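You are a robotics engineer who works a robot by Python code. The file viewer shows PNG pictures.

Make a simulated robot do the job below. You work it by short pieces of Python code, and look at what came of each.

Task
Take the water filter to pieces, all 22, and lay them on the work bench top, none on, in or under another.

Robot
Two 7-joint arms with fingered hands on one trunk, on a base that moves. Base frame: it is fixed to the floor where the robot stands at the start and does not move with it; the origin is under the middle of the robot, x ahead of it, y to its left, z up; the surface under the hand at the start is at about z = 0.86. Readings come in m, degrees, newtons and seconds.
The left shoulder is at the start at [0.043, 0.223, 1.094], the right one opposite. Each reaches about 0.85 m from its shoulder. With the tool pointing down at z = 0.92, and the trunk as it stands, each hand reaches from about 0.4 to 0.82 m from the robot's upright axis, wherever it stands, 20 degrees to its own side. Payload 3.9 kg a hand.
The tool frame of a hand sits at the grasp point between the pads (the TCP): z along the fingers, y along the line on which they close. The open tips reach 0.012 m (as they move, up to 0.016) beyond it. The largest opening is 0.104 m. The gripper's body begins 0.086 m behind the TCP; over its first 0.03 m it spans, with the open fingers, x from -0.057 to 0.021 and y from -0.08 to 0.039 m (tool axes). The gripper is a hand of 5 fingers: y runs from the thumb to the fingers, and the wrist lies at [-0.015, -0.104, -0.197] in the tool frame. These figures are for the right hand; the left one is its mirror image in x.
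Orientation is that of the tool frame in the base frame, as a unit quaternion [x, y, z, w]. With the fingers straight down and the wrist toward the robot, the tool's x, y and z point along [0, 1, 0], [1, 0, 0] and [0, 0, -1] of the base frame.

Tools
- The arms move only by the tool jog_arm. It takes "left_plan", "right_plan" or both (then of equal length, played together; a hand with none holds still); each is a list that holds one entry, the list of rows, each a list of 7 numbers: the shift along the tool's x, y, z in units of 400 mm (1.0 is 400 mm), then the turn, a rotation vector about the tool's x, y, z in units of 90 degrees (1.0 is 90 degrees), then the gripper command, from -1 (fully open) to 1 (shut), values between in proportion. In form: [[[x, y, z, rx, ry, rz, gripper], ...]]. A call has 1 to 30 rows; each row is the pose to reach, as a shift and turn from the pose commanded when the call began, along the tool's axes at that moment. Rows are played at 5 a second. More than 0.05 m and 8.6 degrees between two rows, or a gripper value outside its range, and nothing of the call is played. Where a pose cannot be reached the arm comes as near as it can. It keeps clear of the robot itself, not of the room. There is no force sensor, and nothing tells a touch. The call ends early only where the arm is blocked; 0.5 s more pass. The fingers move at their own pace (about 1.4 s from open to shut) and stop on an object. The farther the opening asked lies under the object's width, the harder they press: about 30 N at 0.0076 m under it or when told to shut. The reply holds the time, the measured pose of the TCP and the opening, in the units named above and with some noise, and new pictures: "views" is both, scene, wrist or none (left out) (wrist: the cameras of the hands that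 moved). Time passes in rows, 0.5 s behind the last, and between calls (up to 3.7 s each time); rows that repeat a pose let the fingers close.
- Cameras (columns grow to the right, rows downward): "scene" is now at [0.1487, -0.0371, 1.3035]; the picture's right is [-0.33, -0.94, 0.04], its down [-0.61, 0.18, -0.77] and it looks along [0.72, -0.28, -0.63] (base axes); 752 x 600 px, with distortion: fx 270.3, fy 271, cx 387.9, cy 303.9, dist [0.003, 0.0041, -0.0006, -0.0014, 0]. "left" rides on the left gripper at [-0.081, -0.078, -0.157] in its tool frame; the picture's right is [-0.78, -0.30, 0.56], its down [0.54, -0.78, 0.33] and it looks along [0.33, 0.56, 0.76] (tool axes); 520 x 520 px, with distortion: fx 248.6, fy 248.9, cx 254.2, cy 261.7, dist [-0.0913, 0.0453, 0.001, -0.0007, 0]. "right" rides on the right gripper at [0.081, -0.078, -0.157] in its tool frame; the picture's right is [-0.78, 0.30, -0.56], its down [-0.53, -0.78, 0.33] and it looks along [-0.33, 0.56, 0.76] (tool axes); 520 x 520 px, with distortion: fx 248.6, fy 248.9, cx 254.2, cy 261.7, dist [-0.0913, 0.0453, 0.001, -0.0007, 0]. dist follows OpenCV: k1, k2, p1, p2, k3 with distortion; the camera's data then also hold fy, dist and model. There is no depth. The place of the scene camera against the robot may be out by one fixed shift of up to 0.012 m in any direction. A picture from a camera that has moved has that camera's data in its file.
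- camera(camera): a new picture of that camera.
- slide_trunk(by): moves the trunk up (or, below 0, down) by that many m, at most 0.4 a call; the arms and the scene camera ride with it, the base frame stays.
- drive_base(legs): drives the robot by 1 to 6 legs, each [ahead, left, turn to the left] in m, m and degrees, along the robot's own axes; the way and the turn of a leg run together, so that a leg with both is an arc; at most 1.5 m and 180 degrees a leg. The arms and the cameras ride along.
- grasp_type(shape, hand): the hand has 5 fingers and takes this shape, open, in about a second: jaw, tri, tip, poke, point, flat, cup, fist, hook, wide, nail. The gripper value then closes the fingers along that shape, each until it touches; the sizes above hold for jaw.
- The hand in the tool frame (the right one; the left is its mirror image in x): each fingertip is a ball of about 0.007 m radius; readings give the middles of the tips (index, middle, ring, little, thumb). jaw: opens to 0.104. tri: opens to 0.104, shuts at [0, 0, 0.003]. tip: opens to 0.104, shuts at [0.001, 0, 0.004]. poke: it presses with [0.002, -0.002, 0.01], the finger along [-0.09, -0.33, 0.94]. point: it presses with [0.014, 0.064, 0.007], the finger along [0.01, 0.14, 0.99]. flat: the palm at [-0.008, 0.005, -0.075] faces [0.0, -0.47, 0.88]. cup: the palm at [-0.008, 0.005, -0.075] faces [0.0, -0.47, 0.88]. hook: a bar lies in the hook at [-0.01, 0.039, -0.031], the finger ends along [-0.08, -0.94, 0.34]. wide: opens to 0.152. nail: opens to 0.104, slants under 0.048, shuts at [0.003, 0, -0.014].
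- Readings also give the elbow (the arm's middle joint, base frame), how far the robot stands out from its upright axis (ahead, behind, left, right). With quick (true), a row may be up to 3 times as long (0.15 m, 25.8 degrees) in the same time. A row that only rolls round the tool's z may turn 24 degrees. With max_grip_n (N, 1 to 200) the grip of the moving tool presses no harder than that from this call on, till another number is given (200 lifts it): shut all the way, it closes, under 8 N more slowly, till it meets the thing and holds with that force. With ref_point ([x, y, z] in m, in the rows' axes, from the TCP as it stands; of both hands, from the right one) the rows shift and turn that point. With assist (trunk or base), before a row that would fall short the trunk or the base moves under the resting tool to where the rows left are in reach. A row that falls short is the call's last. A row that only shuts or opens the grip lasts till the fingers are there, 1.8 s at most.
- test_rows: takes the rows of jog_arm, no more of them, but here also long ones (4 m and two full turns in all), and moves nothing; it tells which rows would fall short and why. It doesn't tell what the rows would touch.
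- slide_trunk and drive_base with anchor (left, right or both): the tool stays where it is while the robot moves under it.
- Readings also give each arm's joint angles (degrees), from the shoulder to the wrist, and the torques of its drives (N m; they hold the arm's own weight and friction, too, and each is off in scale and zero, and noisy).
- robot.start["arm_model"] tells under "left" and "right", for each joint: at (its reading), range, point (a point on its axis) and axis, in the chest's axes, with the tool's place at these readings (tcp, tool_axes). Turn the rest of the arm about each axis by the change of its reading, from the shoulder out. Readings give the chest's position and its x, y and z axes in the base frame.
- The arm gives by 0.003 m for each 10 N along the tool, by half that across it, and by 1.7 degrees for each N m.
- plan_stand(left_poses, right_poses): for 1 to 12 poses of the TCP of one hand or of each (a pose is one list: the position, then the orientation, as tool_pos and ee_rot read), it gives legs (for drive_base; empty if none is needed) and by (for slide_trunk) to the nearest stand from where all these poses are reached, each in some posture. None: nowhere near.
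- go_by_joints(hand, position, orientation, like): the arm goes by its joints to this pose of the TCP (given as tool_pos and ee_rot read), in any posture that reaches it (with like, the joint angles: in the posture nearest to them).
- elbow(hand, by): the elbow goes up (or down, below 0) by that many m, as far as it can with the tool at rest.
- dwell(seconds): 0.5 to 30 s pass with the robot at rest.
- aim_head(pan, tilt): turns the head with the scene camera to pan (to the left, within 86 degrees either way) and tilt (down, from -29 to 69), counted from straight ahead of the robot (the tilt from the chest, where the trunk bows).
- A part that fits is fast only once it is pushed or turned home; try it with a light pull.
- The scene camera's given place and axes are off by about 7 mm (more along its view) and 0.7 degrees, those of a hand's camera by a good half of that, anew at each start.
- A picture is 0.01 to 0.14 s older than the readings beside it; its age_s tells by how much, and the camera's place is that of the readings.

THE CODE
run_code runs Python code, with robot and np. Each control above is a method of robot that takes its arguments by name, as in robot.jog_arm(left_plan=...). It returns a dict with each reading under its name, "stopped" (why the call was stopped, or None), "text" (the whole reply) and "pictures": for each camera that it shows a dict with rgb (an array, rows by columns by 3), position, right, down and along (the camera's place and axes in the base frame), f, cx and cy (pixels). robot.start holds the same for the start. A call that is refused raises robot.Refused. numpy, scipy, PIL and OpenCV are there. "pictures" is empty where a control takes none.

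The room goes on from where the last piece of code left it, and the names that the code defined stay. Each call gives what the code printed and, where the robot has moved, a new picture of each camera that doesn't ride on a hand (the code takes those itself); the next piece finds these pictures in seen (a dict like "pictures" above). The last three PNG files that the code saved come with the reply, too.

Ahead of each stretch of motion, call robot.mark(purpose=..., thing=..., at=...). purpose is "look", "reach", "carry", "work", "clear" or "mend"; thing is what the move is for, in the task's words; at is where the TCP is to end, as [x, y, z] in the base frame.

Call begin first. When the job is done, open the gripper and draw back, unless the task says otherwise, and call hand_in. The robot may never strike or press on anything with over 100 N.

Request:
begin()

```text
The code runs in /workdir/runs/start0.
time_s: 0.0
left_tool_pos: [0.5032, 0.0486, 1.1371]
left_ee_rot: [0.707, 0.707, 0.0, -0.001]
left_width: 0.1036
left_shape: jaw
left_fingertips: [[-0.0061, 0.0578, 0.0034], [0.0109, 0.0598, 0.004], [0.0282, 0.0595, -0.0002], [0.0432, 0.0577, -0.0185], [-0.0005, -0.0589, 0.0017]]
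left_joint angles: [115.6, 22.3, -69.6, 94.6, -105.9, 104.1, -112.6]
left_joint torques: [22.13, 0.12, 4.94, -1.86, -1.0, -0.29, 0.08]
left_elbow: [0.3318, 0.3297, 1.2006]
right_tool_pos: [0.4099, -0.3527, 1.1385]
right_ee_rot: [0.707, 0.707, -0.001, 0.0]
right_width: 0.1036
right_shape: jaw
right_fingertips: [[0.0057, 0.0574, 0.0034], [-0.0116, 0.0596, 0.0036], [-0.0279, 0.0591, -0.0001], [-0.0433, 0.0567, -0.0198], [-0.0005, -0.0585, 0.002]]
right_joint angles: [91.0, 64.5, -29.6, 112.6, -98.9, 115.1, -143.2]
right_joint torques: [12.79, 1.18, 6.22, 0.24, -0.65, -0.74, 0.0]
right_elbow: [0.1905, -0.5133, 1.0985]
trunk travel left (down, up): [-0.214, 0.177]
robot x, y, heading: [0.0007, 0.0009, -0.1]
stands out: [0.579, 0.409, 0.4, 0.594]
chest position: [0.0033, -0.0013, 1.0977]
chest axes: [[0.9934, 0.0002, -0.1145], [0.0, 1.0, 0.0014], [0.1145, -0.0014, 0.9934]]
head pan, tilt: [-19.5, 33.1]
at 0 s; pictures: scene
```

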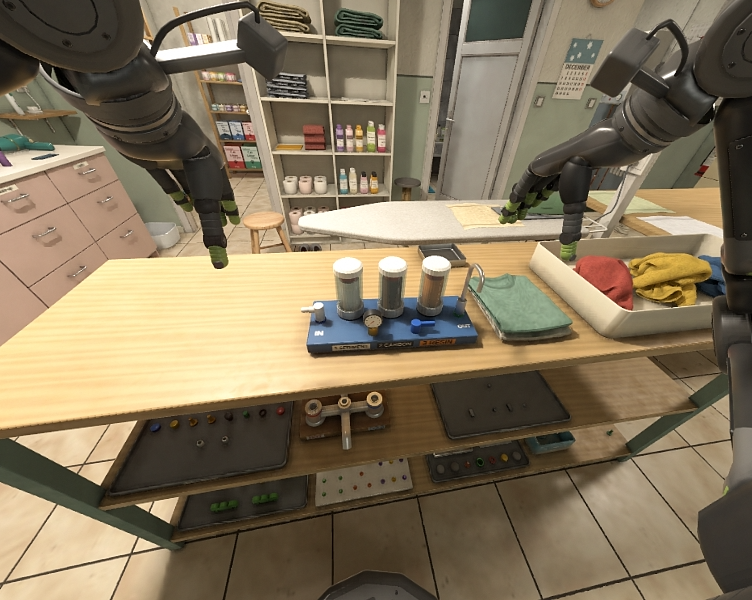

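```python
from PIL import Image
import cv2, json
print(robot.start.keys())
print(robot.start['arm_model'])
def save(p,name,crop=None,s=1):
    im=Image.fromarray(np.asarray(p['rgb']).astype(np.uint8))
    if crop: im=im.crop(crop)
    if s!=1: im=im.resize((int(im.width*s),int(im.height*s)),Image.LANCZOS)
    im.save(name)
r=robot.camera(camera='scene'); S0=r['pictures']['scene']
print({k:v for k,v in S0.items() if k!='rgb'})
save(S0,'a.png',(290,235,500,365),6)
L0=robot.camera(camera='left')['pictures']['left']; R0=robot.camera(camera='right')['pictures']['right']
save(L0,'b.png',None,2); save(R0,'c.png',None,2)
print({k:v for k,v in L0.items() if k!='rgb'})
```

```text
dict_keys(['stopped', 'text', 'time_s', 'left_tool_pos', 'left_ee_rot', 'left_width', 'left_shape', 'left_fingertips', 'left_joint angles', 'left_joint torques', 'left_elbow', 'right_tool_pos', 'right_ee_rot', 'right_width', 'right_shape', 'right_fingertips', 'right_joint angles', 'right_joint torques', 'right_elbow', 'trunk travel left (down, up)', 'robot x, y, heading', 'stands out', 'chest position', 'chest axes', 'head pan, tilt', 'pictures', 'arm_model'])
{'left': {'at': [115.6, 22.27, -69.63, 94.56, -105.89, 104.1, -112.64], 'range': [[-66.0, 170.0], [-23.0, 147.0], [-147.0, 147.0], [2.0, 144.0], [-164.0, 164.0], [-115.0, 115.0], [-172.0, 172.0]], 'point': [[0.0384, 0.1551, 0.0003], [0.0384, 0.2246, 0.0002], [0.1204, 0.2618, 0.0395], [0.315, 0.3315, 0.1408], [0.3418, 0.2512, 0.1916], [0.3629, 0.0673, 0.2812], [0.4008, 0.0672, 0.2414]], 'axis': [[-0.0002, -1.0, 0.0014], [-0.4333, 0.0013, 0.9012], [-0.8341, -0.3794, -0.4005], [0.5251, -0.3233, -0.7872], [-0.1024, 0.8943, -0.4356], [0.6688, 0.386, 0.6353], [-0.6892, 0.0016, 0.7246]], 'slides': [False, False, False, False, False, False, False], 'tcp':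 [0.4892, 0.0519, 0.0972], 'tool_axes': [[0.0002, 1.0, -0.002], [0.9934, 0.0, 0.1143], [0.1143, -0.002, -0.9934]]}, 'right': {'at': [90.96, 64.48, -29.63, 112.56, -98.94, 115.12, -143.19], 'range': [[-66.0, 170.0], [-23.0, 147.0], [-147.0, 147.0], [2.0, 144.0], [-164.0, 164.0], [-115.0, 115.0], [-172.0, 172.0]], 'point': [[0.0383, -0.152, 0.0007], [0.0383, -0.2215, 0.0008], [0.0807, -0.3102, 0.0017], [0.188, -0.5129, 0.0213], [0.2217, -0.4753, 0.1062], [0.2695, -0.3634, 0.272], [0.3074, -0.3635, 0.2322]], 'axis': [[-0.0002, -1.0, 0.0014], [0.0181, -0.0014, -0.9998], [0.4306, -0.9025, 0.0091], [-0.7933, -0.3737, 0.4807], [0.2322, 0.5441, 0.8063], [-0.4327, 0.8002, -0.4153], [0.6901, -0.0024, -0.7237]], 'slides': [False, False, False, False, False, False, False], 'tcp': [0.3961, -0.349, 0.0881], 'tool_axes': [[0.0011, 1.0, -0.0023], [0.9933, -0.0008, 0.1156], [0.1156, -0.0024, -0.9933]]}}
{'position': array([ 0.1487, -0.0371,  1.3035]), 'right': array([-0.3312, -0.9428,  0.0369]), 'down': array([-0.6078,  0.1833, -0.7727]), 'along': array([ 0.7217, -0.2783, -0.6337]), 'f': 270.3, 'cx': 387.9, 'cy': 303.9, 'fy': 271.0, 'dist': array([ 0.003 ,  0.0041, -0.0006, -0.0014,  0.    ]), 'model': 'radial', 'age_s': 0.052}
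{'position': array([ 0.4247, -0.0317,  1.295 ]), 'right': array([-0.2963, -0.7758, -0.557 ]), 'down': array([-0.7772,  0.5349, -0.3316]), 'along': array([ 0.5552,  0.3347, -0.7615]), 'f': 248.6, 'cx': 254.2, 'cy': 261.7, 'fy': 248.9, 'dist': array([-0.0913,  0.0453,  0.001 , -0.0007,  0.    ]), 'model': 'radial', 'age_s': 0.049}
at 0 s; pictures: a.png, b.png, c.png
```

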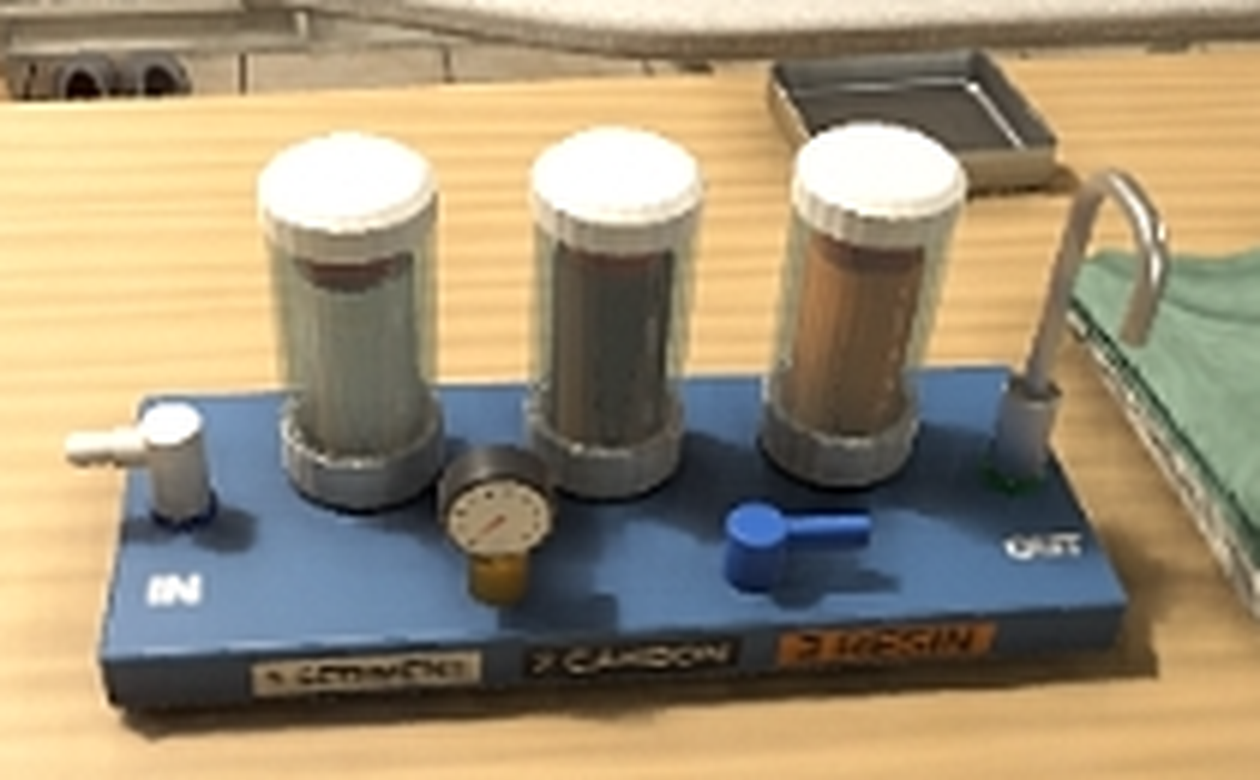

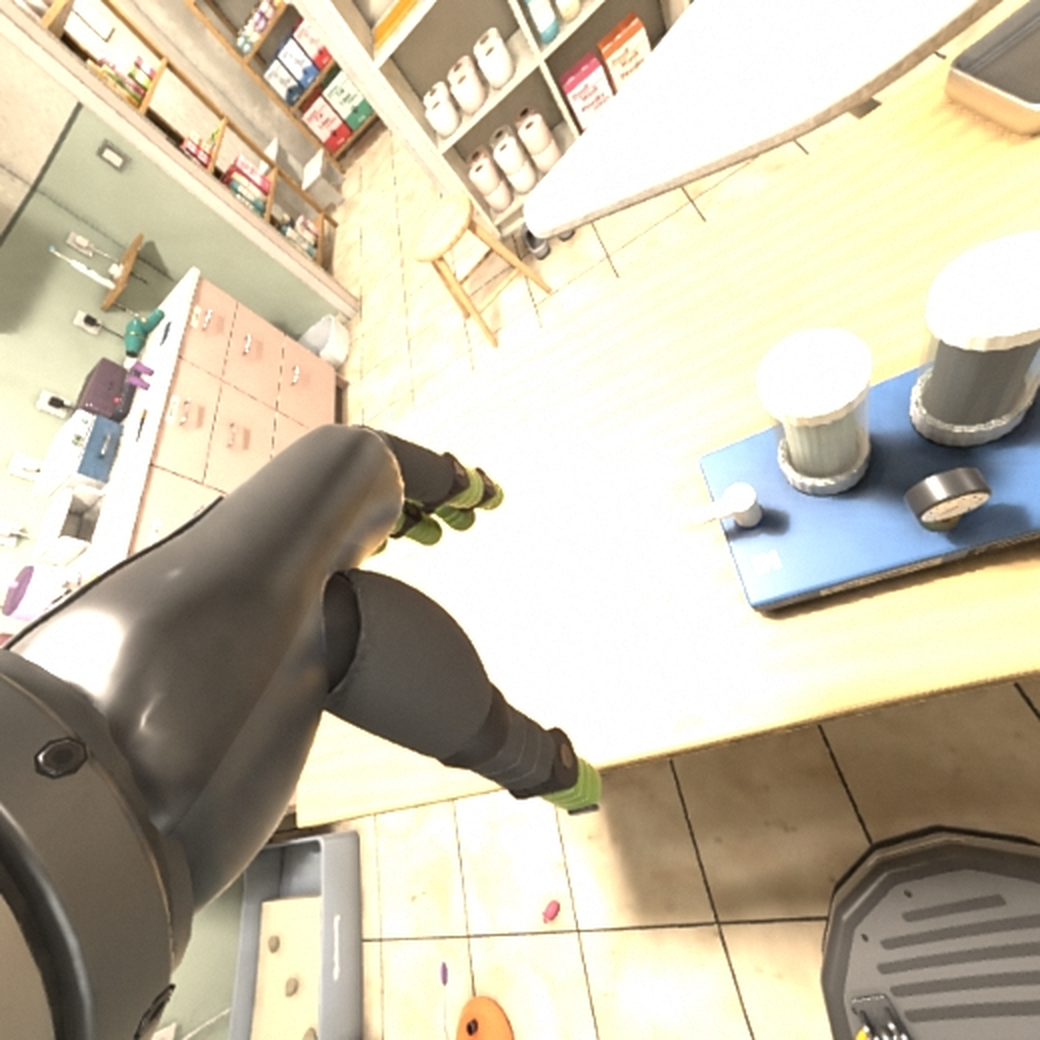

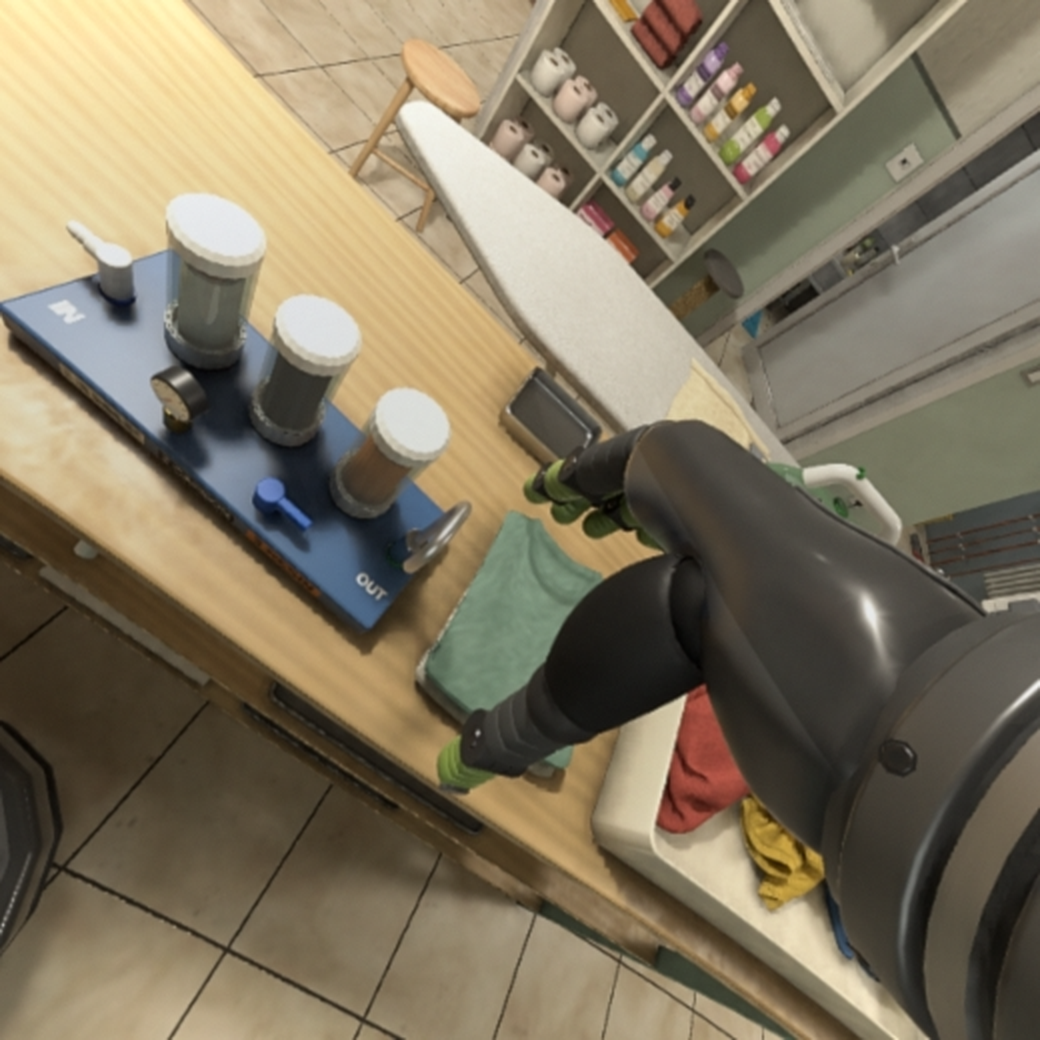

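```python
from scipy.spatial.transform import Rotation as Rot
def avg(cam,n=6):
    ps=[robot.camera(camera=cam)['pictures'][cam] for i in range(n)]
    p=dict(ps[-1]); p['rgb']=np.mean([np.asarray(q['rgb']).astype(float) for q in ps],0)
    for k in ('position','right','down','along'): p[k]=np.mean([np.asarray(q[k]) for q in ps],0)
    return p
def KD(p): return np.array([[p['f'],0,p['cx']],[0,p.get('fy',p['f']),p['cy']],[0,0,1.]]),np.asarray(p['dist'],float)
def RM(p): return np.array([p['right'],p['down'],p['along']],float)
def ray(p,u,v):
    K,D=KD(p); n=cv2.undistortPointsIter(np.array([[[u,v]]],float),K,D,None,None,(cv2.TERM_CRITERIA_COUNT,50,0))[0,0]
    d=RM(p).T@np.array([n[0],n[1],1]); return np.asarray(p['position'],float),d/np.linalg.norm(d)
def proj(p,X):
    X=np.atleast_2d(np.asarray(X,float)); c=(X-np.asarray(p['position']))@RM(p).T
    K,D=KD(p); return cv2.projectPoints(c.reshape(-1,1,3),np.zeros(3),np.zeros(3),K,D)[0].reshape(-1,2)
def onz(p,u,v,z):
    o,d=ray(p,u,v); return o+d*(z-o[2])/d[2]
def tri(*obs):
    A=np.zeros((3,3));b=np.zeros(3);rs=[]
    for p,u,v in obs:
        o,d=ray(p,u,v);M=np.eye(3)-np.outer(d,d);A+=M;b+=M@o;rs.append((o,M))
    X=np.linalg.solve(A,b); return X,[round(float(np.linalg.norm(M@(X-o))),4) for o,M in rs]
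np.set_printoptions(precision=4,suppress=True)
S0=avg('scene');L0=avg('left');R0=avg('right')
save(S0,'a.png',(295,245,400,345),12)
save(R0,'b.png',(0,80,260,330),5)
save(L0,'c.png',(330,100,520,320),6)
print(robot.camera(camera='scene')['text'])
```

```text
taken
at 0 s; pictures: a.png, b.png, c.png
```

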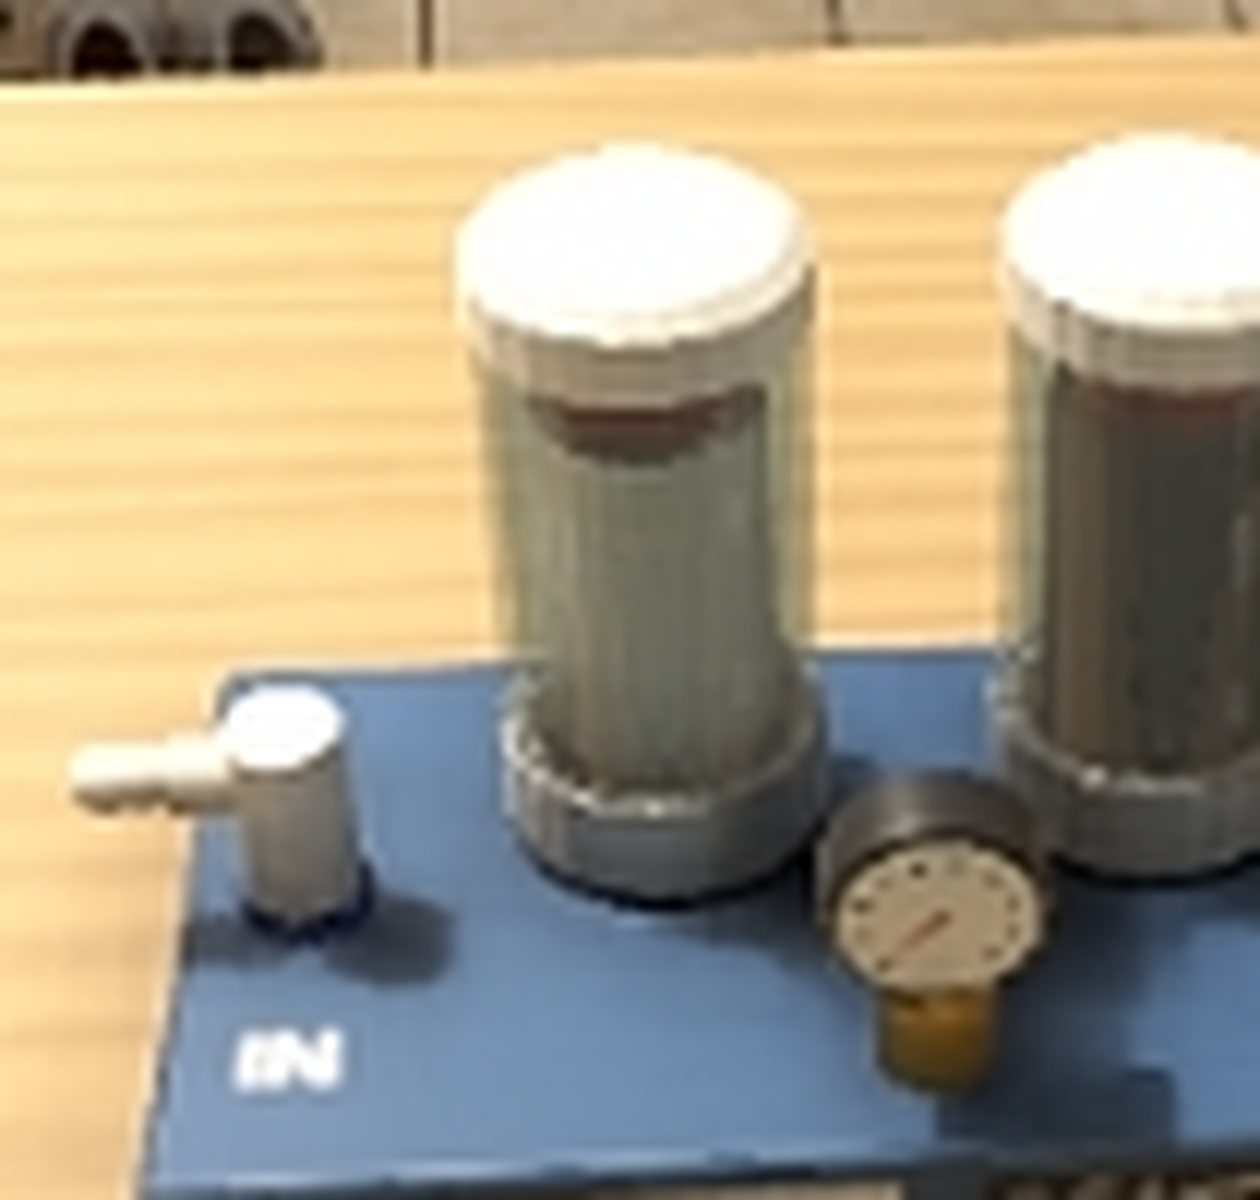

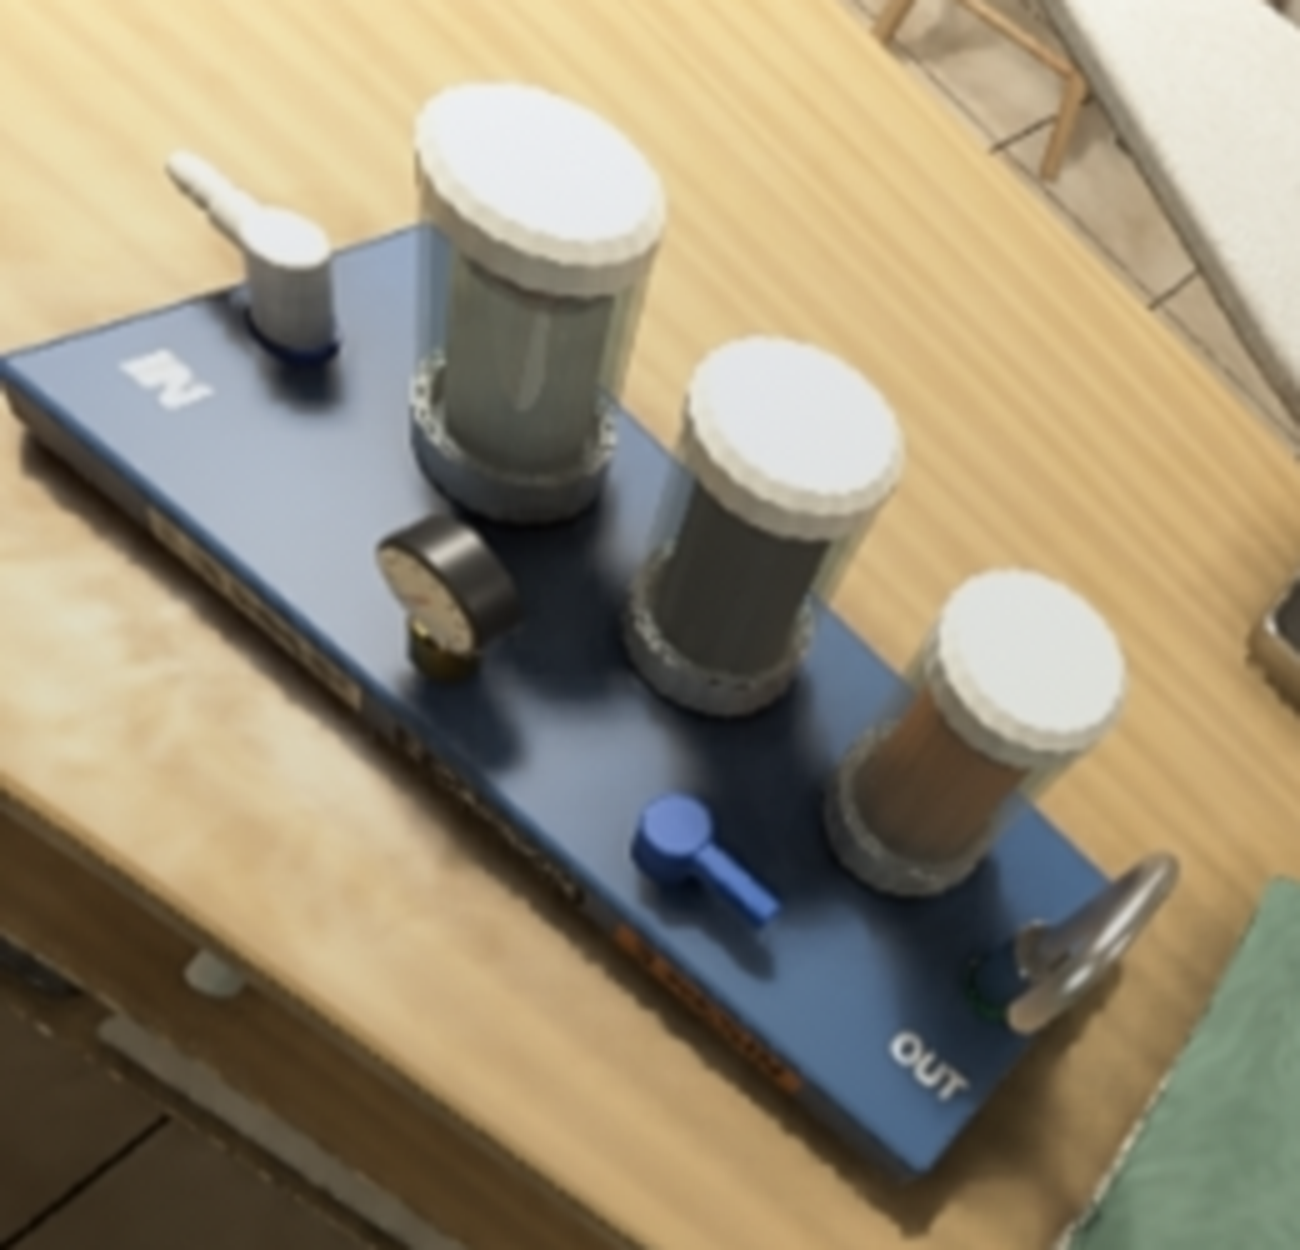

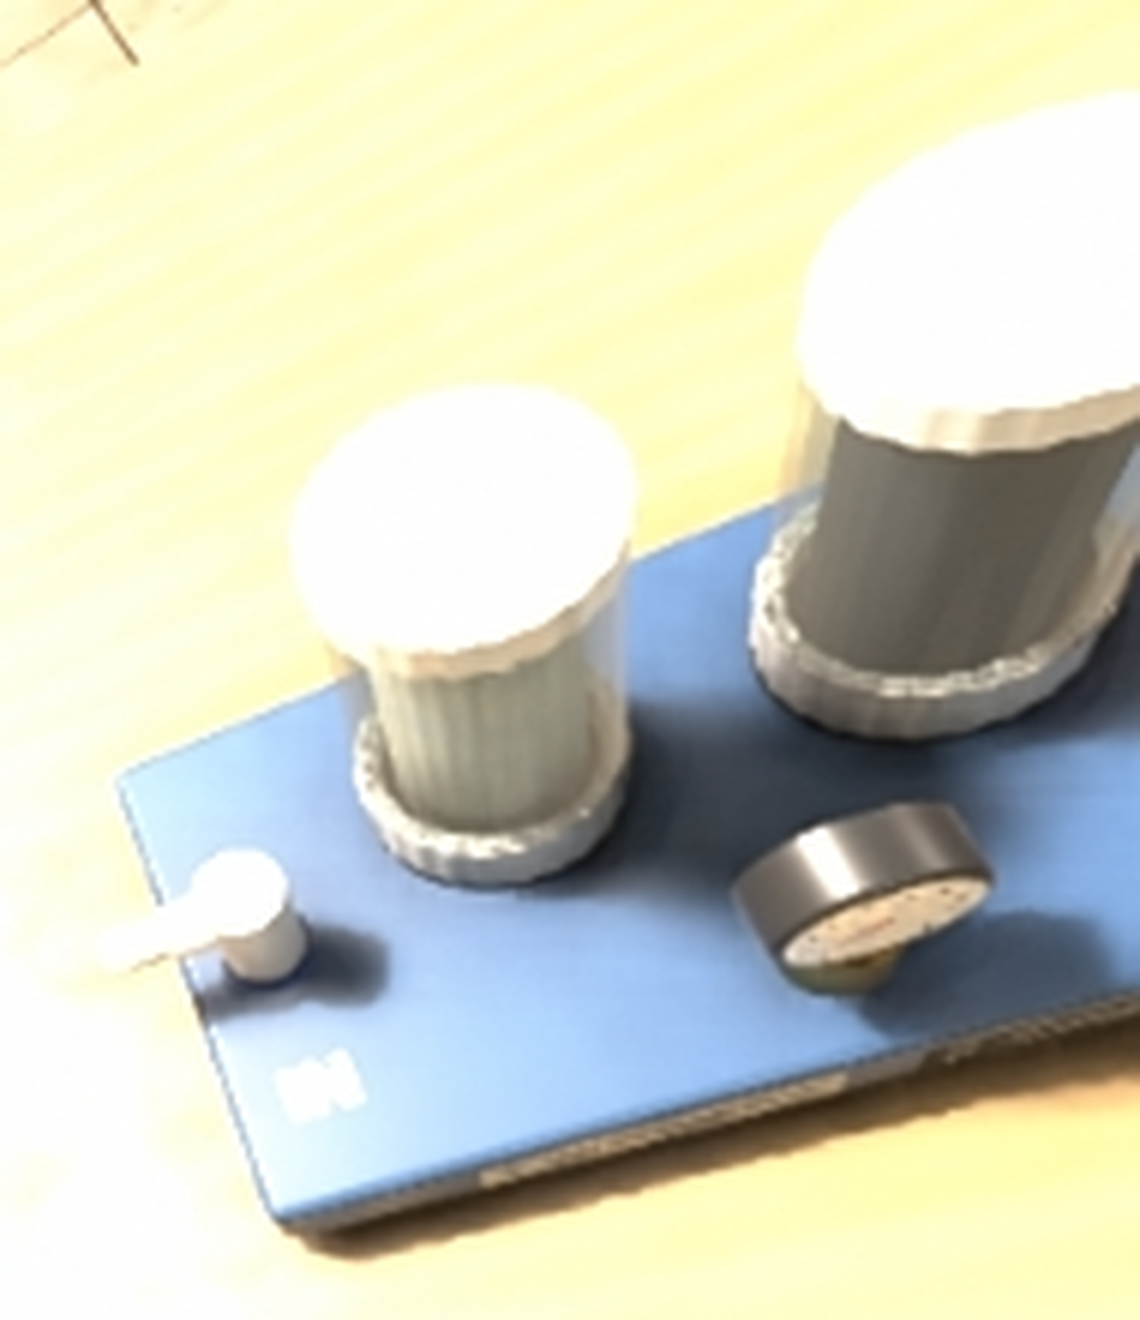

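```python
def C(p,x0,y0,s): return lambda X,Y:(p,x0+X/s-0.5,y0+Y/s-0.5)
s=C(S0,290,235,6); r_=C(R0,0,80,5); l=C(L0,330,100,6)
pts={'cap1':[s(347,175),r_(543,163),l(463,510)],'cap2':[s(617,168),r_(797,415)],'cap3':[s(878,163),r_(1032,650)],
'inlet':[s(172,424),r_(288,237),l(240,888)],'gauge':[s(497,520),r_(425,600),l(885,922)],'valve':[s(755,523),r_(674,827)],
'FL':[s(103,657),r_(0,360),l(277,1218)],'FR':[s(1127,603),r_(920,1172)],'BL':[s(140,400),r_(430,222),l(117,778)],
'barb':[s(68,447),r_(175,160),l(100,955)],'vtip':[s(870,520),r_(772,908)],'spouttip':[s(1135,342),r_(1020,1020)],'spouttop':[s(1118,178),r_(1165,865)],
'IN':[s(174,590),r_(168,380),l(320,1085)],'OUT':[s(1043,546),r_(930,1068)]}
for k,v in pts.items():
    print(k,*tri(*v), (tri(v[1],v[2]) if len(v)==3 else ''))
for uv in [(0,428),(0,345),(108,259),(530,243),(715,335),(376,382),(420,246),(450,244),(468,262),(433,266),(470,280),(503,344),(572,332),(527,277)]:
    print(uv,onz(S0,*uv,0.86))
save(S0,'a.png',(400,240,505,345),12)
```

```text
cap1 [ 0.5939 -0.1237  1.0254] [0.0061, 0.0045, 0.0046] (array([ 0.597 , -0.1241,  1.0167]), [0.0019, 0.0019])
cap2 [ 0.5765 -0.2102  1.0269] [0.0042, 0.0042] 
cap3 [ 0.5551 -0.2945  1.0286] [0.0032, 0.0032] 
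inlet [ 0.5909 -0.0573  0.9405] [0.0058, 0.005, 0.0047] (array([ 0.5948, -0.0557,  0.9283]), [0.0022, 0.0022])
gauge [ 0.5138 -0.1506  0.9402] [0.0054, 0.0048, 0.0049] (array([ 0.5148, -0.1518,  0.9307]), [0.0029, 0.0029])
valve [ 0.5043 -0.2399  0.9253] [0.0042, 0.0042] 
FL [ 0.5297 -0.0222  0.8992] [0.0063, 0.0064, 0.006] (array([ 0.5322, -0.0195,  0.8841]), [0.0038, 0.0038])
FR [ 0.4547 -0.3615  0.9004] [0.002, 0.002] 
BL [ 0.6612 -0.0505  0.8979] [0.0064, 0.0053, 0.0053] (array([ 0.667 , -0.0488,  0.8842]), [0.0027, 0.0027])
barb [ 0.5984 -0.0216  0.932 ] [0.0062, 0.0058, 0.0049] (array([ 0.6042, -0.0176,  0.9161]), [0.0015, 0.0015])
vtip [ 0.4964 -0.2778  0.9253] [0.002, 0.002] 
spouttip [ 0.4686 -0.3424  1.0079] [0.0021, 0.0021] 
spouttop [ 0.5081 -0.3506  1.0432] [0.0004, 0.0004] 
IN [ 0.5524 -0.048   0.9003] [0.0061, 0.0057, 0.0051] (array([ 0.5553, -0.0461,  0.8861]), [0.0026, 0.0026])
OUT [ 0.4876 -0.3483  0.9008] [0.0027, 0.0027] 
(0, 428) [0.5411 0.4435 0.86  ]
(0, 345) [0.7547 0.5534 0.86  ]
(108, 259) [1.0919 0.4965 0.86  ]
(530, 243) [ 0.8367 -0.8574  0.86  ]
(715, 335) [ 0.3151 -0.946   0.86  ]
(376, 382) [ 0.4387 -0.1322  0.86  ]
(420, 246) [ 0.9245 -0.4474  0.86  ]
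(450, 244) [ 0.9098 -0.5597  0.86  ]
(468, 262) [ 0.7809 -0.5537  0.86  ]
(433, 266) [ 0.7902 -0.431   0.86  ]
(470, 280) [ 0.6884 -0.502   0.86  ]
(503, 344) [ 0.4456 -0.4326  0.86  ]
(572, 332) [ 0.4273 -0.6177  0.86  ]
(527, 277) [ 0.6526 -0.6817  0.86  ]
at 0 s; pictures: a.png
```

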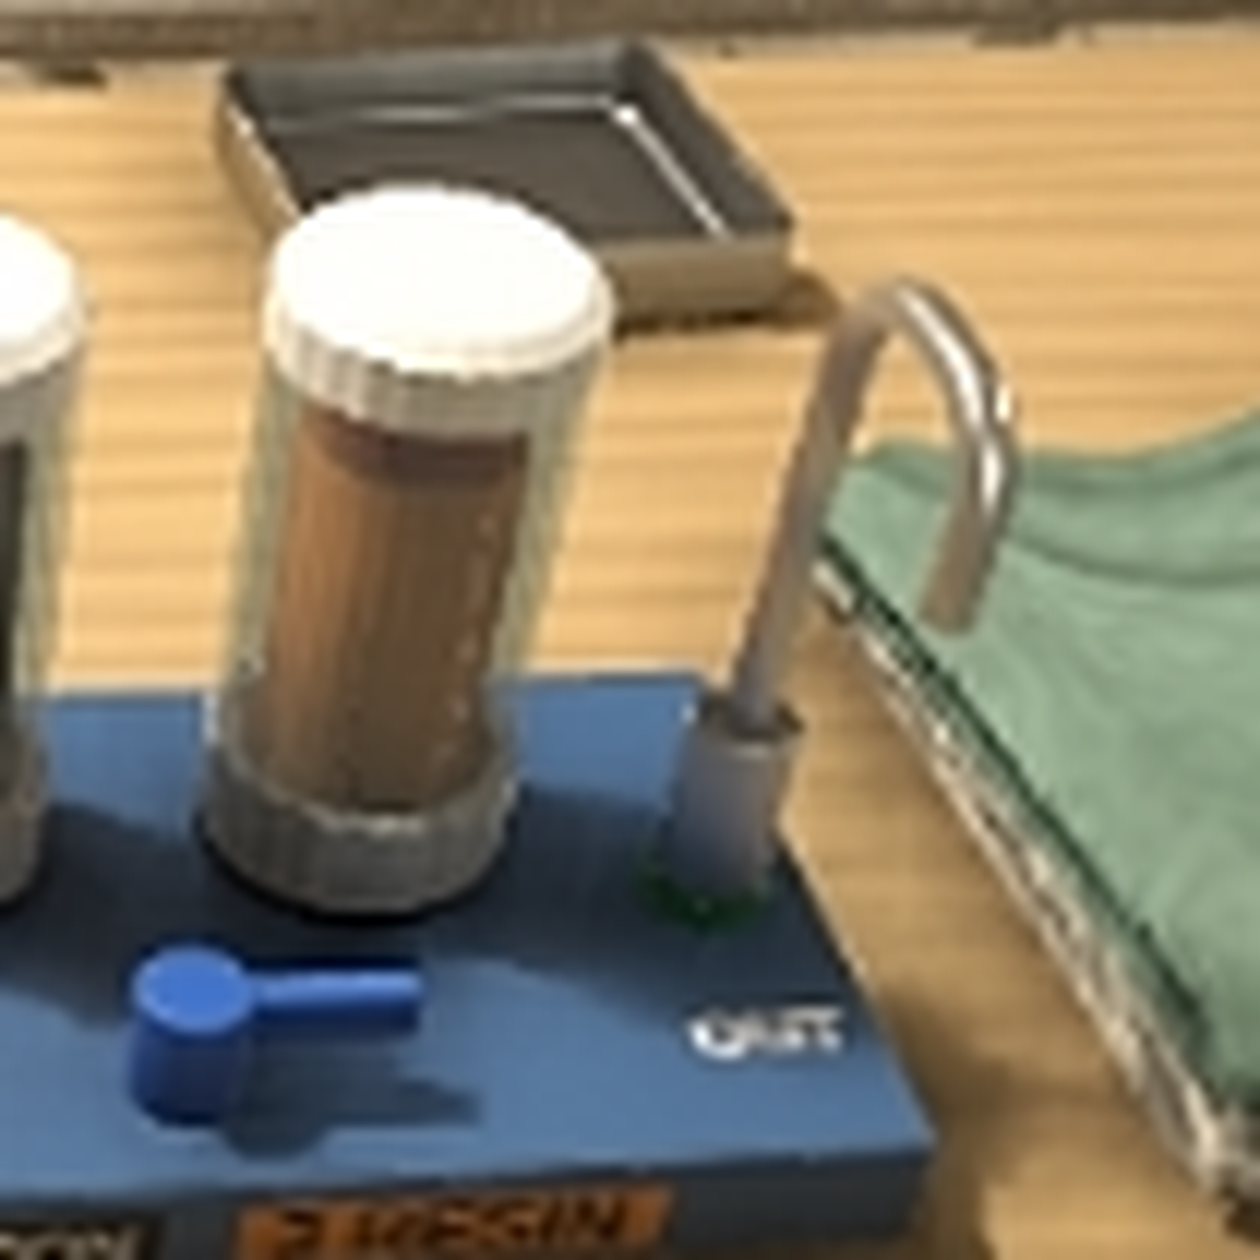

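```python
from PIL import ImageDraw
ST=dict(robot.start)
def pose(h,st=None):
    st=st or ST
    return np.array(st[h+'_tool_pos'],float),Rot.from_quat(st[h+'_ee_rot']).as_matrix()
def tips(h,st=None):
    st=st or ST
    p,R=pose(h,st); return p+np.array(st[h+'_fingertips'])@R.T
def view(p,crop=None,s=1,pts=None,circ=None,gamma=1,lines=None):
    a=np.clip(np.asarray(p['rgb'],float),0,255)
    if gamma!=1: a=255*(a/255)**gamma
    im=Image.fromarray(a.astype(np.uint8)); crop=crop or (0,0,im.width,im.height)
    crop=tuple(int(c) for c in crop)
    im=im.crop(crop); im=im.resize((int(im.width*s),int(im.height*s)),Image.BICUBIC); d=ImageDraw.Draw(im)
    f=lambda uv:((uv[0]+0.5-crop[0])*s,(uv[1]+0.5-crop[1])*s)
    if pts is not None and len(pts):
        for uv in proj(p,pts):
            x,y=f(uv); d.line([x-4,y,x+4,y],fill=(255,0,0)); d.line([x,y-4,x,y+4],fill=(255,0,0))
    for c,r in (circ or []):
        c=np.asarray(c,float); v=c-np.asarray(p['position']); v/=np.linalg.norm(v); e=np.cross(v,[0,0.3,1]); e/=np.linalg.norm(e); g=np.cross(v,e)
        d.line([f(uv) for uv in proj(p,[c+r*(e*np.cos(t)+g*np.sin(t)) for t in np.linspace(0,2*np.pi,25)])],fill=(255,0,255))
    for ln in (lines or []):
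        d.line([f(uv) for uv in proj(p,ln)],fill=(255,0,0))
    return im
def grid(ims,name,cols=2):
    w=max(i.width for i in ims);h=max(i.height for i in ims);rows=(len(ims)+cols-1)//cols
    G=Image.new('RGB',(w*cols,h*rows))
    for k,i in enumerate(ims): G.paste(i,((k%cols)*w,(k//cols)*h))
    G.save(name)
tl,tr=tips('left'),tips('right')
grid([view(S0,(160,180,260,280),7,circ=[(t,0.007) for t in tl]),view(S0,(490,180,590,280),7,circ=[(t,0.007) for t in tr])],'a.png')
grid([view(L0,(185,215,265,295),7,circ=[(t,0.007) for t in tl]),view(L0,(245,350,325,430),7,circ=[(t,0.007) for t in tl]),view(R0,(250,215,330,295),7,circ=[(t,0.007) for t in tr]),view(R0,(195,340,275,420),7,circ=[(t,0.007) for t in tr])],'b.png')
for h,P in (('left',L0),('right',R0)):
    p,R=pose(h); print(R.T@(P['position']-p), RM(P)@R)
print(robot.camera(camera='scene').keys())
```

```text
[-0.0801 -0.0787 -0.1579] [[-0.7766 -0.2955  0.5563]
 [ 0.5344 -0.7767  0.3335]
 [ 0.3336  0.5563  0.7612]]
[ 0.0803 -0.0787 -0.1565] [[-0.7756  0.2952 -0.5579]
 [-0.5348 -0.7769  0.3325]
 [-0.3353  0.5562  0.7604]]
dict_keys(['stopped', 'text', 'taken', 'pictures'])
at 0 s; pictures: a.png, b.png
```

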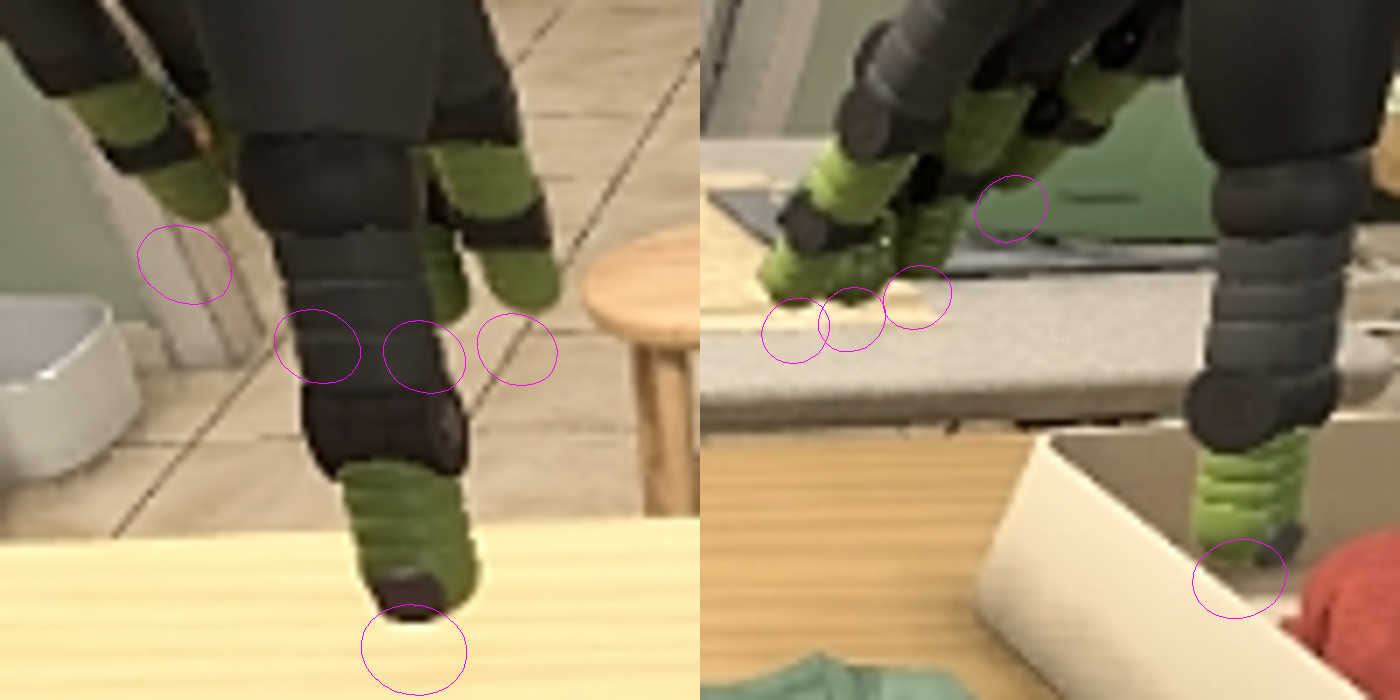

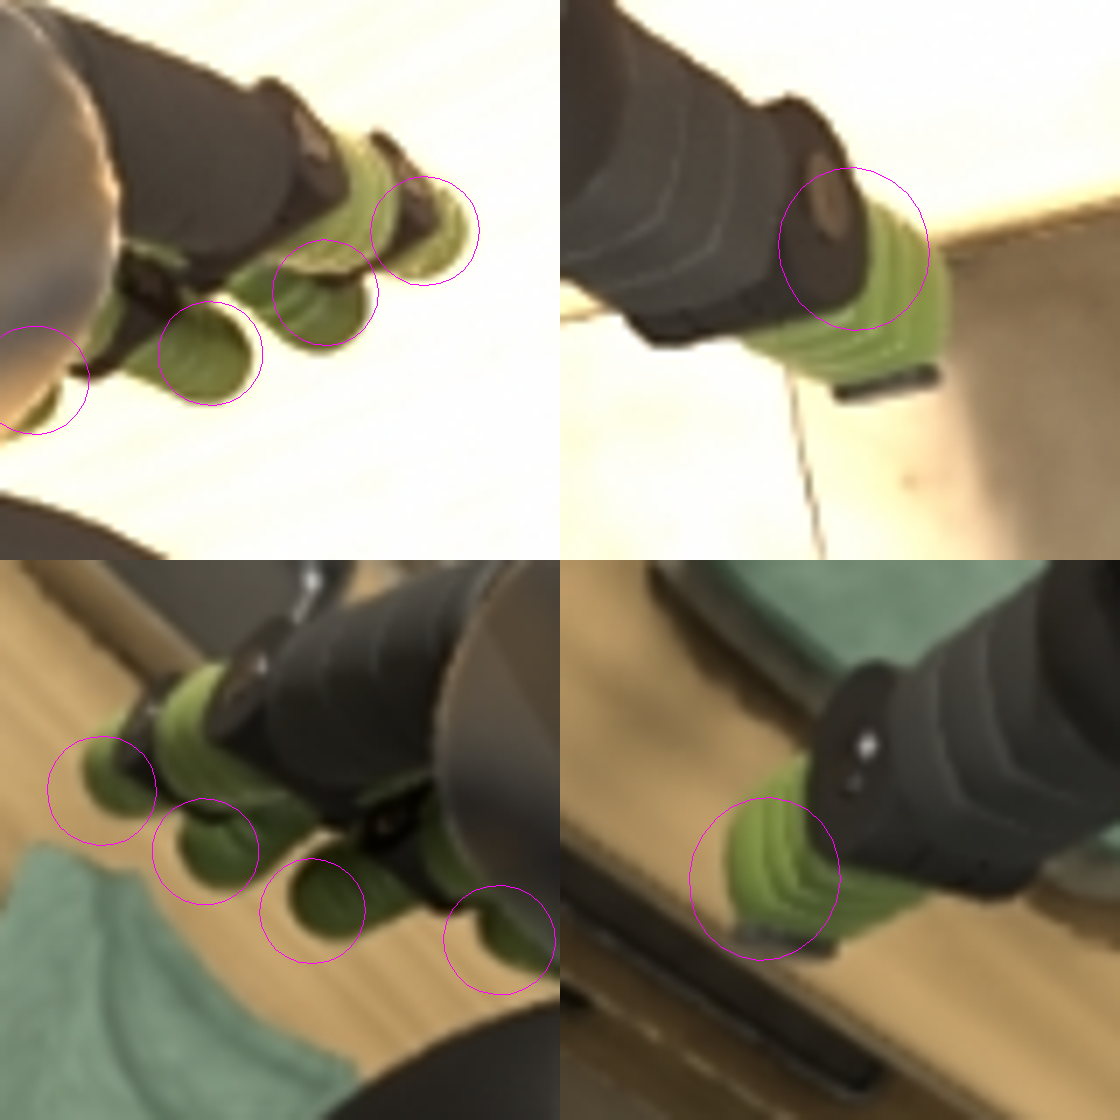

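```python
from scipy.optimize import least_squares
CAL={c:np.zeros(6) for c in ('scene','left','right')}
def corr(p,cam=None,d=None):
    cam=cam or p['cam']; d=CAL[cam] if d is None else d
    raw=p.get('raw') or {k:np.array(p[k],float) for k in ('position','right','down','along')}
    M=np.array([raw['right'],raw['down'],raw['along']]); U,_,V=np.linalg.svd(M); M=U@V
    q=dict(p); q['raw']=raw; q['cam']=cam
    q['position']=raw['position']+M.T@d[:3]; M2=Rot.from_rotvec(d[3:]).as_matrix().T@M
    q['right'],q['down'],q['along']=M2; return q
S0=corr(S0,'scene');L0=corr(L0,'left');R0=corr(R0,'right')
sift=cv2.SIFT_create(4000,contrastThreshold=0.02)
def feats(p):
    if 'kp' not in p:
        g=cv2.cvtColor(np.clip(p['rgb'],0,255).astype(np.uint8),cv2.COLOR_RGB2GRAY); g=cv2.resize(g,None,fx=2,fy=2,interpolation=cv2.INTER_CUBIC)
        k,d=sift.detectAndCompute(g,None); p['kp']=np.array([(np.array(x.pt)-0.25+0.5)/2-0.5 for x in k]); p['des']=d
    return p['kp'],p['des']
def match(a,b,tol=0.03,ratio=0.75):
    ka,da=feats(a);kb,db=feats(b); out=[]; seen_=set()
    for m,n in cv2.BFMatcher().knnMatch(da,db,k=2):
        if m.distance<ratio*n.distance:
            ua,ub=ka[m.queryIdx],kb[m.trainIdx]
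            if tuple(ua) in seen_: continue
            X,e=tri((a,*ua),(b,*ub)); dist=np.linalg.norm(X-a['position'])
            if (X-a['position'])@a['along']>0.15 and (X-b['position'])@b['along']>0.15 and dist<6 and 2*e[0]/dist<tol and X[2]>-0.3:
                out.append((ua,ub,X)); seen_.add(tuple(ua))
    return out
VIEWS={'S0':S0,'L0':L0,'R0':R0}
TR=[]  # tracks: ([(view,u,v)...], sigma)
nm={id(S0):'S0',id(L0):'L0',id(R0):'R0'}
for k,v in pts.items():
    if k in('barb','spouttip','spouttop','vtip'): continue
    TR.append(([(('S0' if o[0]['cx']>300 else ('L0' if o[0]['position'][1]>-0.2 else 'R0')),o[1],o[2]) for o in v],0.6))
for a,b in (('S0','L0'),('S0','R0'),('L0','R0')):
    m=match(VIEWS[a],VIEWS[b]); print(a,b,len(m))
    TR+=[([(a,*ua),(b,*ub)],0.7) for ua,ub,X in m]
def cc(x0,y0,s,X,Y): return (x0+X/s-0.5,y0+Y/s-0.5)
KN=[('S0',tl[0],cc(160,180,7,520,274),1),('S0',tl[1],cc(160,180,7,428,283),1.5),('S0',tl[3],cc(160,180,7,183,183),1),('S0',tl[4],cc(160,180,7,420,567),1.5),
('S0',tr[0],cc(490,180,7,93,273),1),('S0',tr[1],cc(490,180,7,150,268),1),('S0',tr[4],cc(490,180,7,543,525),1.5),
('L0',tl[0],cc(185,215,7,417,228),1.5),('L0',tl[1],cc(185,215,7,320,303),1.5),('L0',tl[2],cc(185,215,7,203,355),1.5),('L0',tl[4],cc(245,350,7,315,295),3),
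('R0',tr[0],cc(250,215,7,130,210),1.5),('R0',tr[1],cc(250,215,7,225,283),1.5),('R0',tr[2],cc(250,215,7,337,330),1.5),('R0',tr[4],cc(195,340,7,240,300),3)]
def nrm(p,u,v):
    K,D=KD(p); return cv2.undistortPointsIter(np.array([[[u,v]]],float),K,D,None,None,(cv2.TERM_CRITERIA_COUNT,50,0))[0,0]
def BA(verbose=True):
    names=list(VIEWS); vi={n:i for i,n in enumerate(names)}; cams=['scene','left','right']
    ov=[];on=[];ot=[];osg=[]
    for t,(obs,sg) in enumerate(TR):
        for n,u,v in obs: ov.append(vi[n]);on.append([*nrm(VIEWS[n],u,v),1]);ot.append(t);osg.append(sg/255)
    ov=np.array(ov);on=np.array(on);ot=np.array(ot);osg=np.array(osg)
    kv=np.array([vi[k[0]] for k in KN]);kX=np.array([k[1] for k in KN]);kn=np.array([nrm(VIEWS[k[0]],*k[2]) for k in KN]);ks=np.array([k[3]/255 for k in KN])
    pri=np.r_[[.008]*3,[.008]*3,[.003]*3,[.005]*3,[.003]*3,[.005]*3,np.tile([.0005]*3+[.0012]*3,len(names))]
    def f(x,ret=False):
        P=[];M=[]
        for i,n in enumerate(names):
            c=cams.index(VIEWS[n]['cam']); q=corr(VIEWS[n],None,x[6*c:6*c+6]+x[18+6*i:24+6*i]); P.append(q['position']);M.append(RM(q))
        P=np.array(P);M=np.array(M)
        d=np.einsum('nij,ni->nj',M[ov],on); d/=np.linalg.norm(d,axis=1)[:,None]
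        Q=np.eye(3)-d[:,:,None]*d[:,None,:]
        A=np.zeros((len(TR),3,3));b=np.zeros((len(TR),3)); np.add.at(A,ot,Q); np.add.at(b,ot,np.einsum('nij,nj->ni',Q,P[ov]))
        X=np.linalg.solve(A+1e-12*np.eye(3),b[:,:,None])[:,:,0]
        c=np.einsum('nij,nj->ni',M[ov],X[ot]-P[ov]); e=(c[:,:2]/c[:,2:]-on[:,:2])/osg[:,None]
        c=np.einsum('nij,nj->ni',M[kv],kX-P[kv]); e2=(c[:,:2]/c[:,2:]-kn)/ks[:,None]
        if ret: return e,e2,X
        e=e.ravel(); e=np.sign(e)*np.sqrt(np.log1p(e*e))
        return np.r_[e,e2.ravel(),x/pri]
    x0=np.r_[CAL['scene'],CAL['left'],CAL['right'],np.zeros(6*len(names))]
    x=least_squares(f,x0,x_scale=pri,max_nfev=60).x
    for c,n in enumerate(cams): CAL[n]=x[6*c:6*c+6]
    for i,n in enumerate(names): VIEWS[n]=corr(VIEWS[n],None,CAL[VIEWS[n]['cam']]+x[18+6*i:24+6*i])
    e,e2,X=f(x,True)
    if verbose:
        print('median',np.median(np.abs(e)),'known',np.abs(e2).max(1).round(1))
        for n in cams: print(n,CAL[n][:3]*1000,np.degrees(CAL[n][3:]))
    return X
X=BA()
S0,L0,R0=VIEWS['S0'],VIEWS['L0'],VIEWS['R0']
def retri(v): return tri(*[((S0 if o[0]['cx']>300 else (L0 if o[0]['position'][1]>-0.2 else R0)),o[1],o[2]) for o in v])
for k,v in pts.items(): print(k,*retri(v))
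```

```text
S0 L0 5
S0 R0 70
L0 R0 3
median 0.16873330869471848 known [0.5 0.1 0.7 0.9 1.  0.4 0.8 0.9 0.3 0.6 0.8 0.4 0.8 0.5 0.2]
scene [ 1.6291 13.3376 -0.4973] [ 0.0651 -0.07   -0.4768]
left [-0.5444 -1.3634  4.6332] [-0.102   0.2145 -0.0041]
right [-2.1685  2.0899 -0.0036] [ 0.0099 -0.302   0.1377]
cap1 [ 0.5966 -0.122   1.0153] [0.0002, 0.0002, 0.0001]
cap2 [ 0.5768 -0.2086  1.016 ] [0.0002, 0.0002]
cap3 [ 0.5562 -0.2947  1.017 ] [0.0001, 0.0001]
inlet [ 0.5932 -0.0544  0.9285] [0.0004, 0.0003, 0.0003]
gauge [ 0.5147 -0.1496  0.9284] [0.0005, 0.0003, 0.0005]
valve [ 0.5023 -0.2386  0.9138] [0.0006, 0.0006]
FL [ 0.5307 -0.0187  0.8862] [0.0003, 0.0009, 0.0012]
FR [ 0.4523 -0.3622  0.8884] [0.0006, 0.0006]
BL [ 0.6643 -0.0474  0.8855] [0.0004, 0.0006, 0.0006]
barb [ 0.6008 -0.018   0.9197] [0.0012, 0.0011, 0.0014]
vtip [ 0.4945 -0.2772  0.9137] [0.0013, 0.0013]
spouttip [ 0.468  -0.344   0.9954] [0.0005, 0.0005]
spouttop [ 0.5092 -0.3527  1.0309] [0.0023, 0.0023]
IN [ 0.5537 -0.045   0.8876] [0.0002, 0.0002, 0.0003]
OUT [ 0.4858 -0.3488  0.8886] [0.0001, 0.0001]
at 0 s; pictures: none, as the robot has not moved
```

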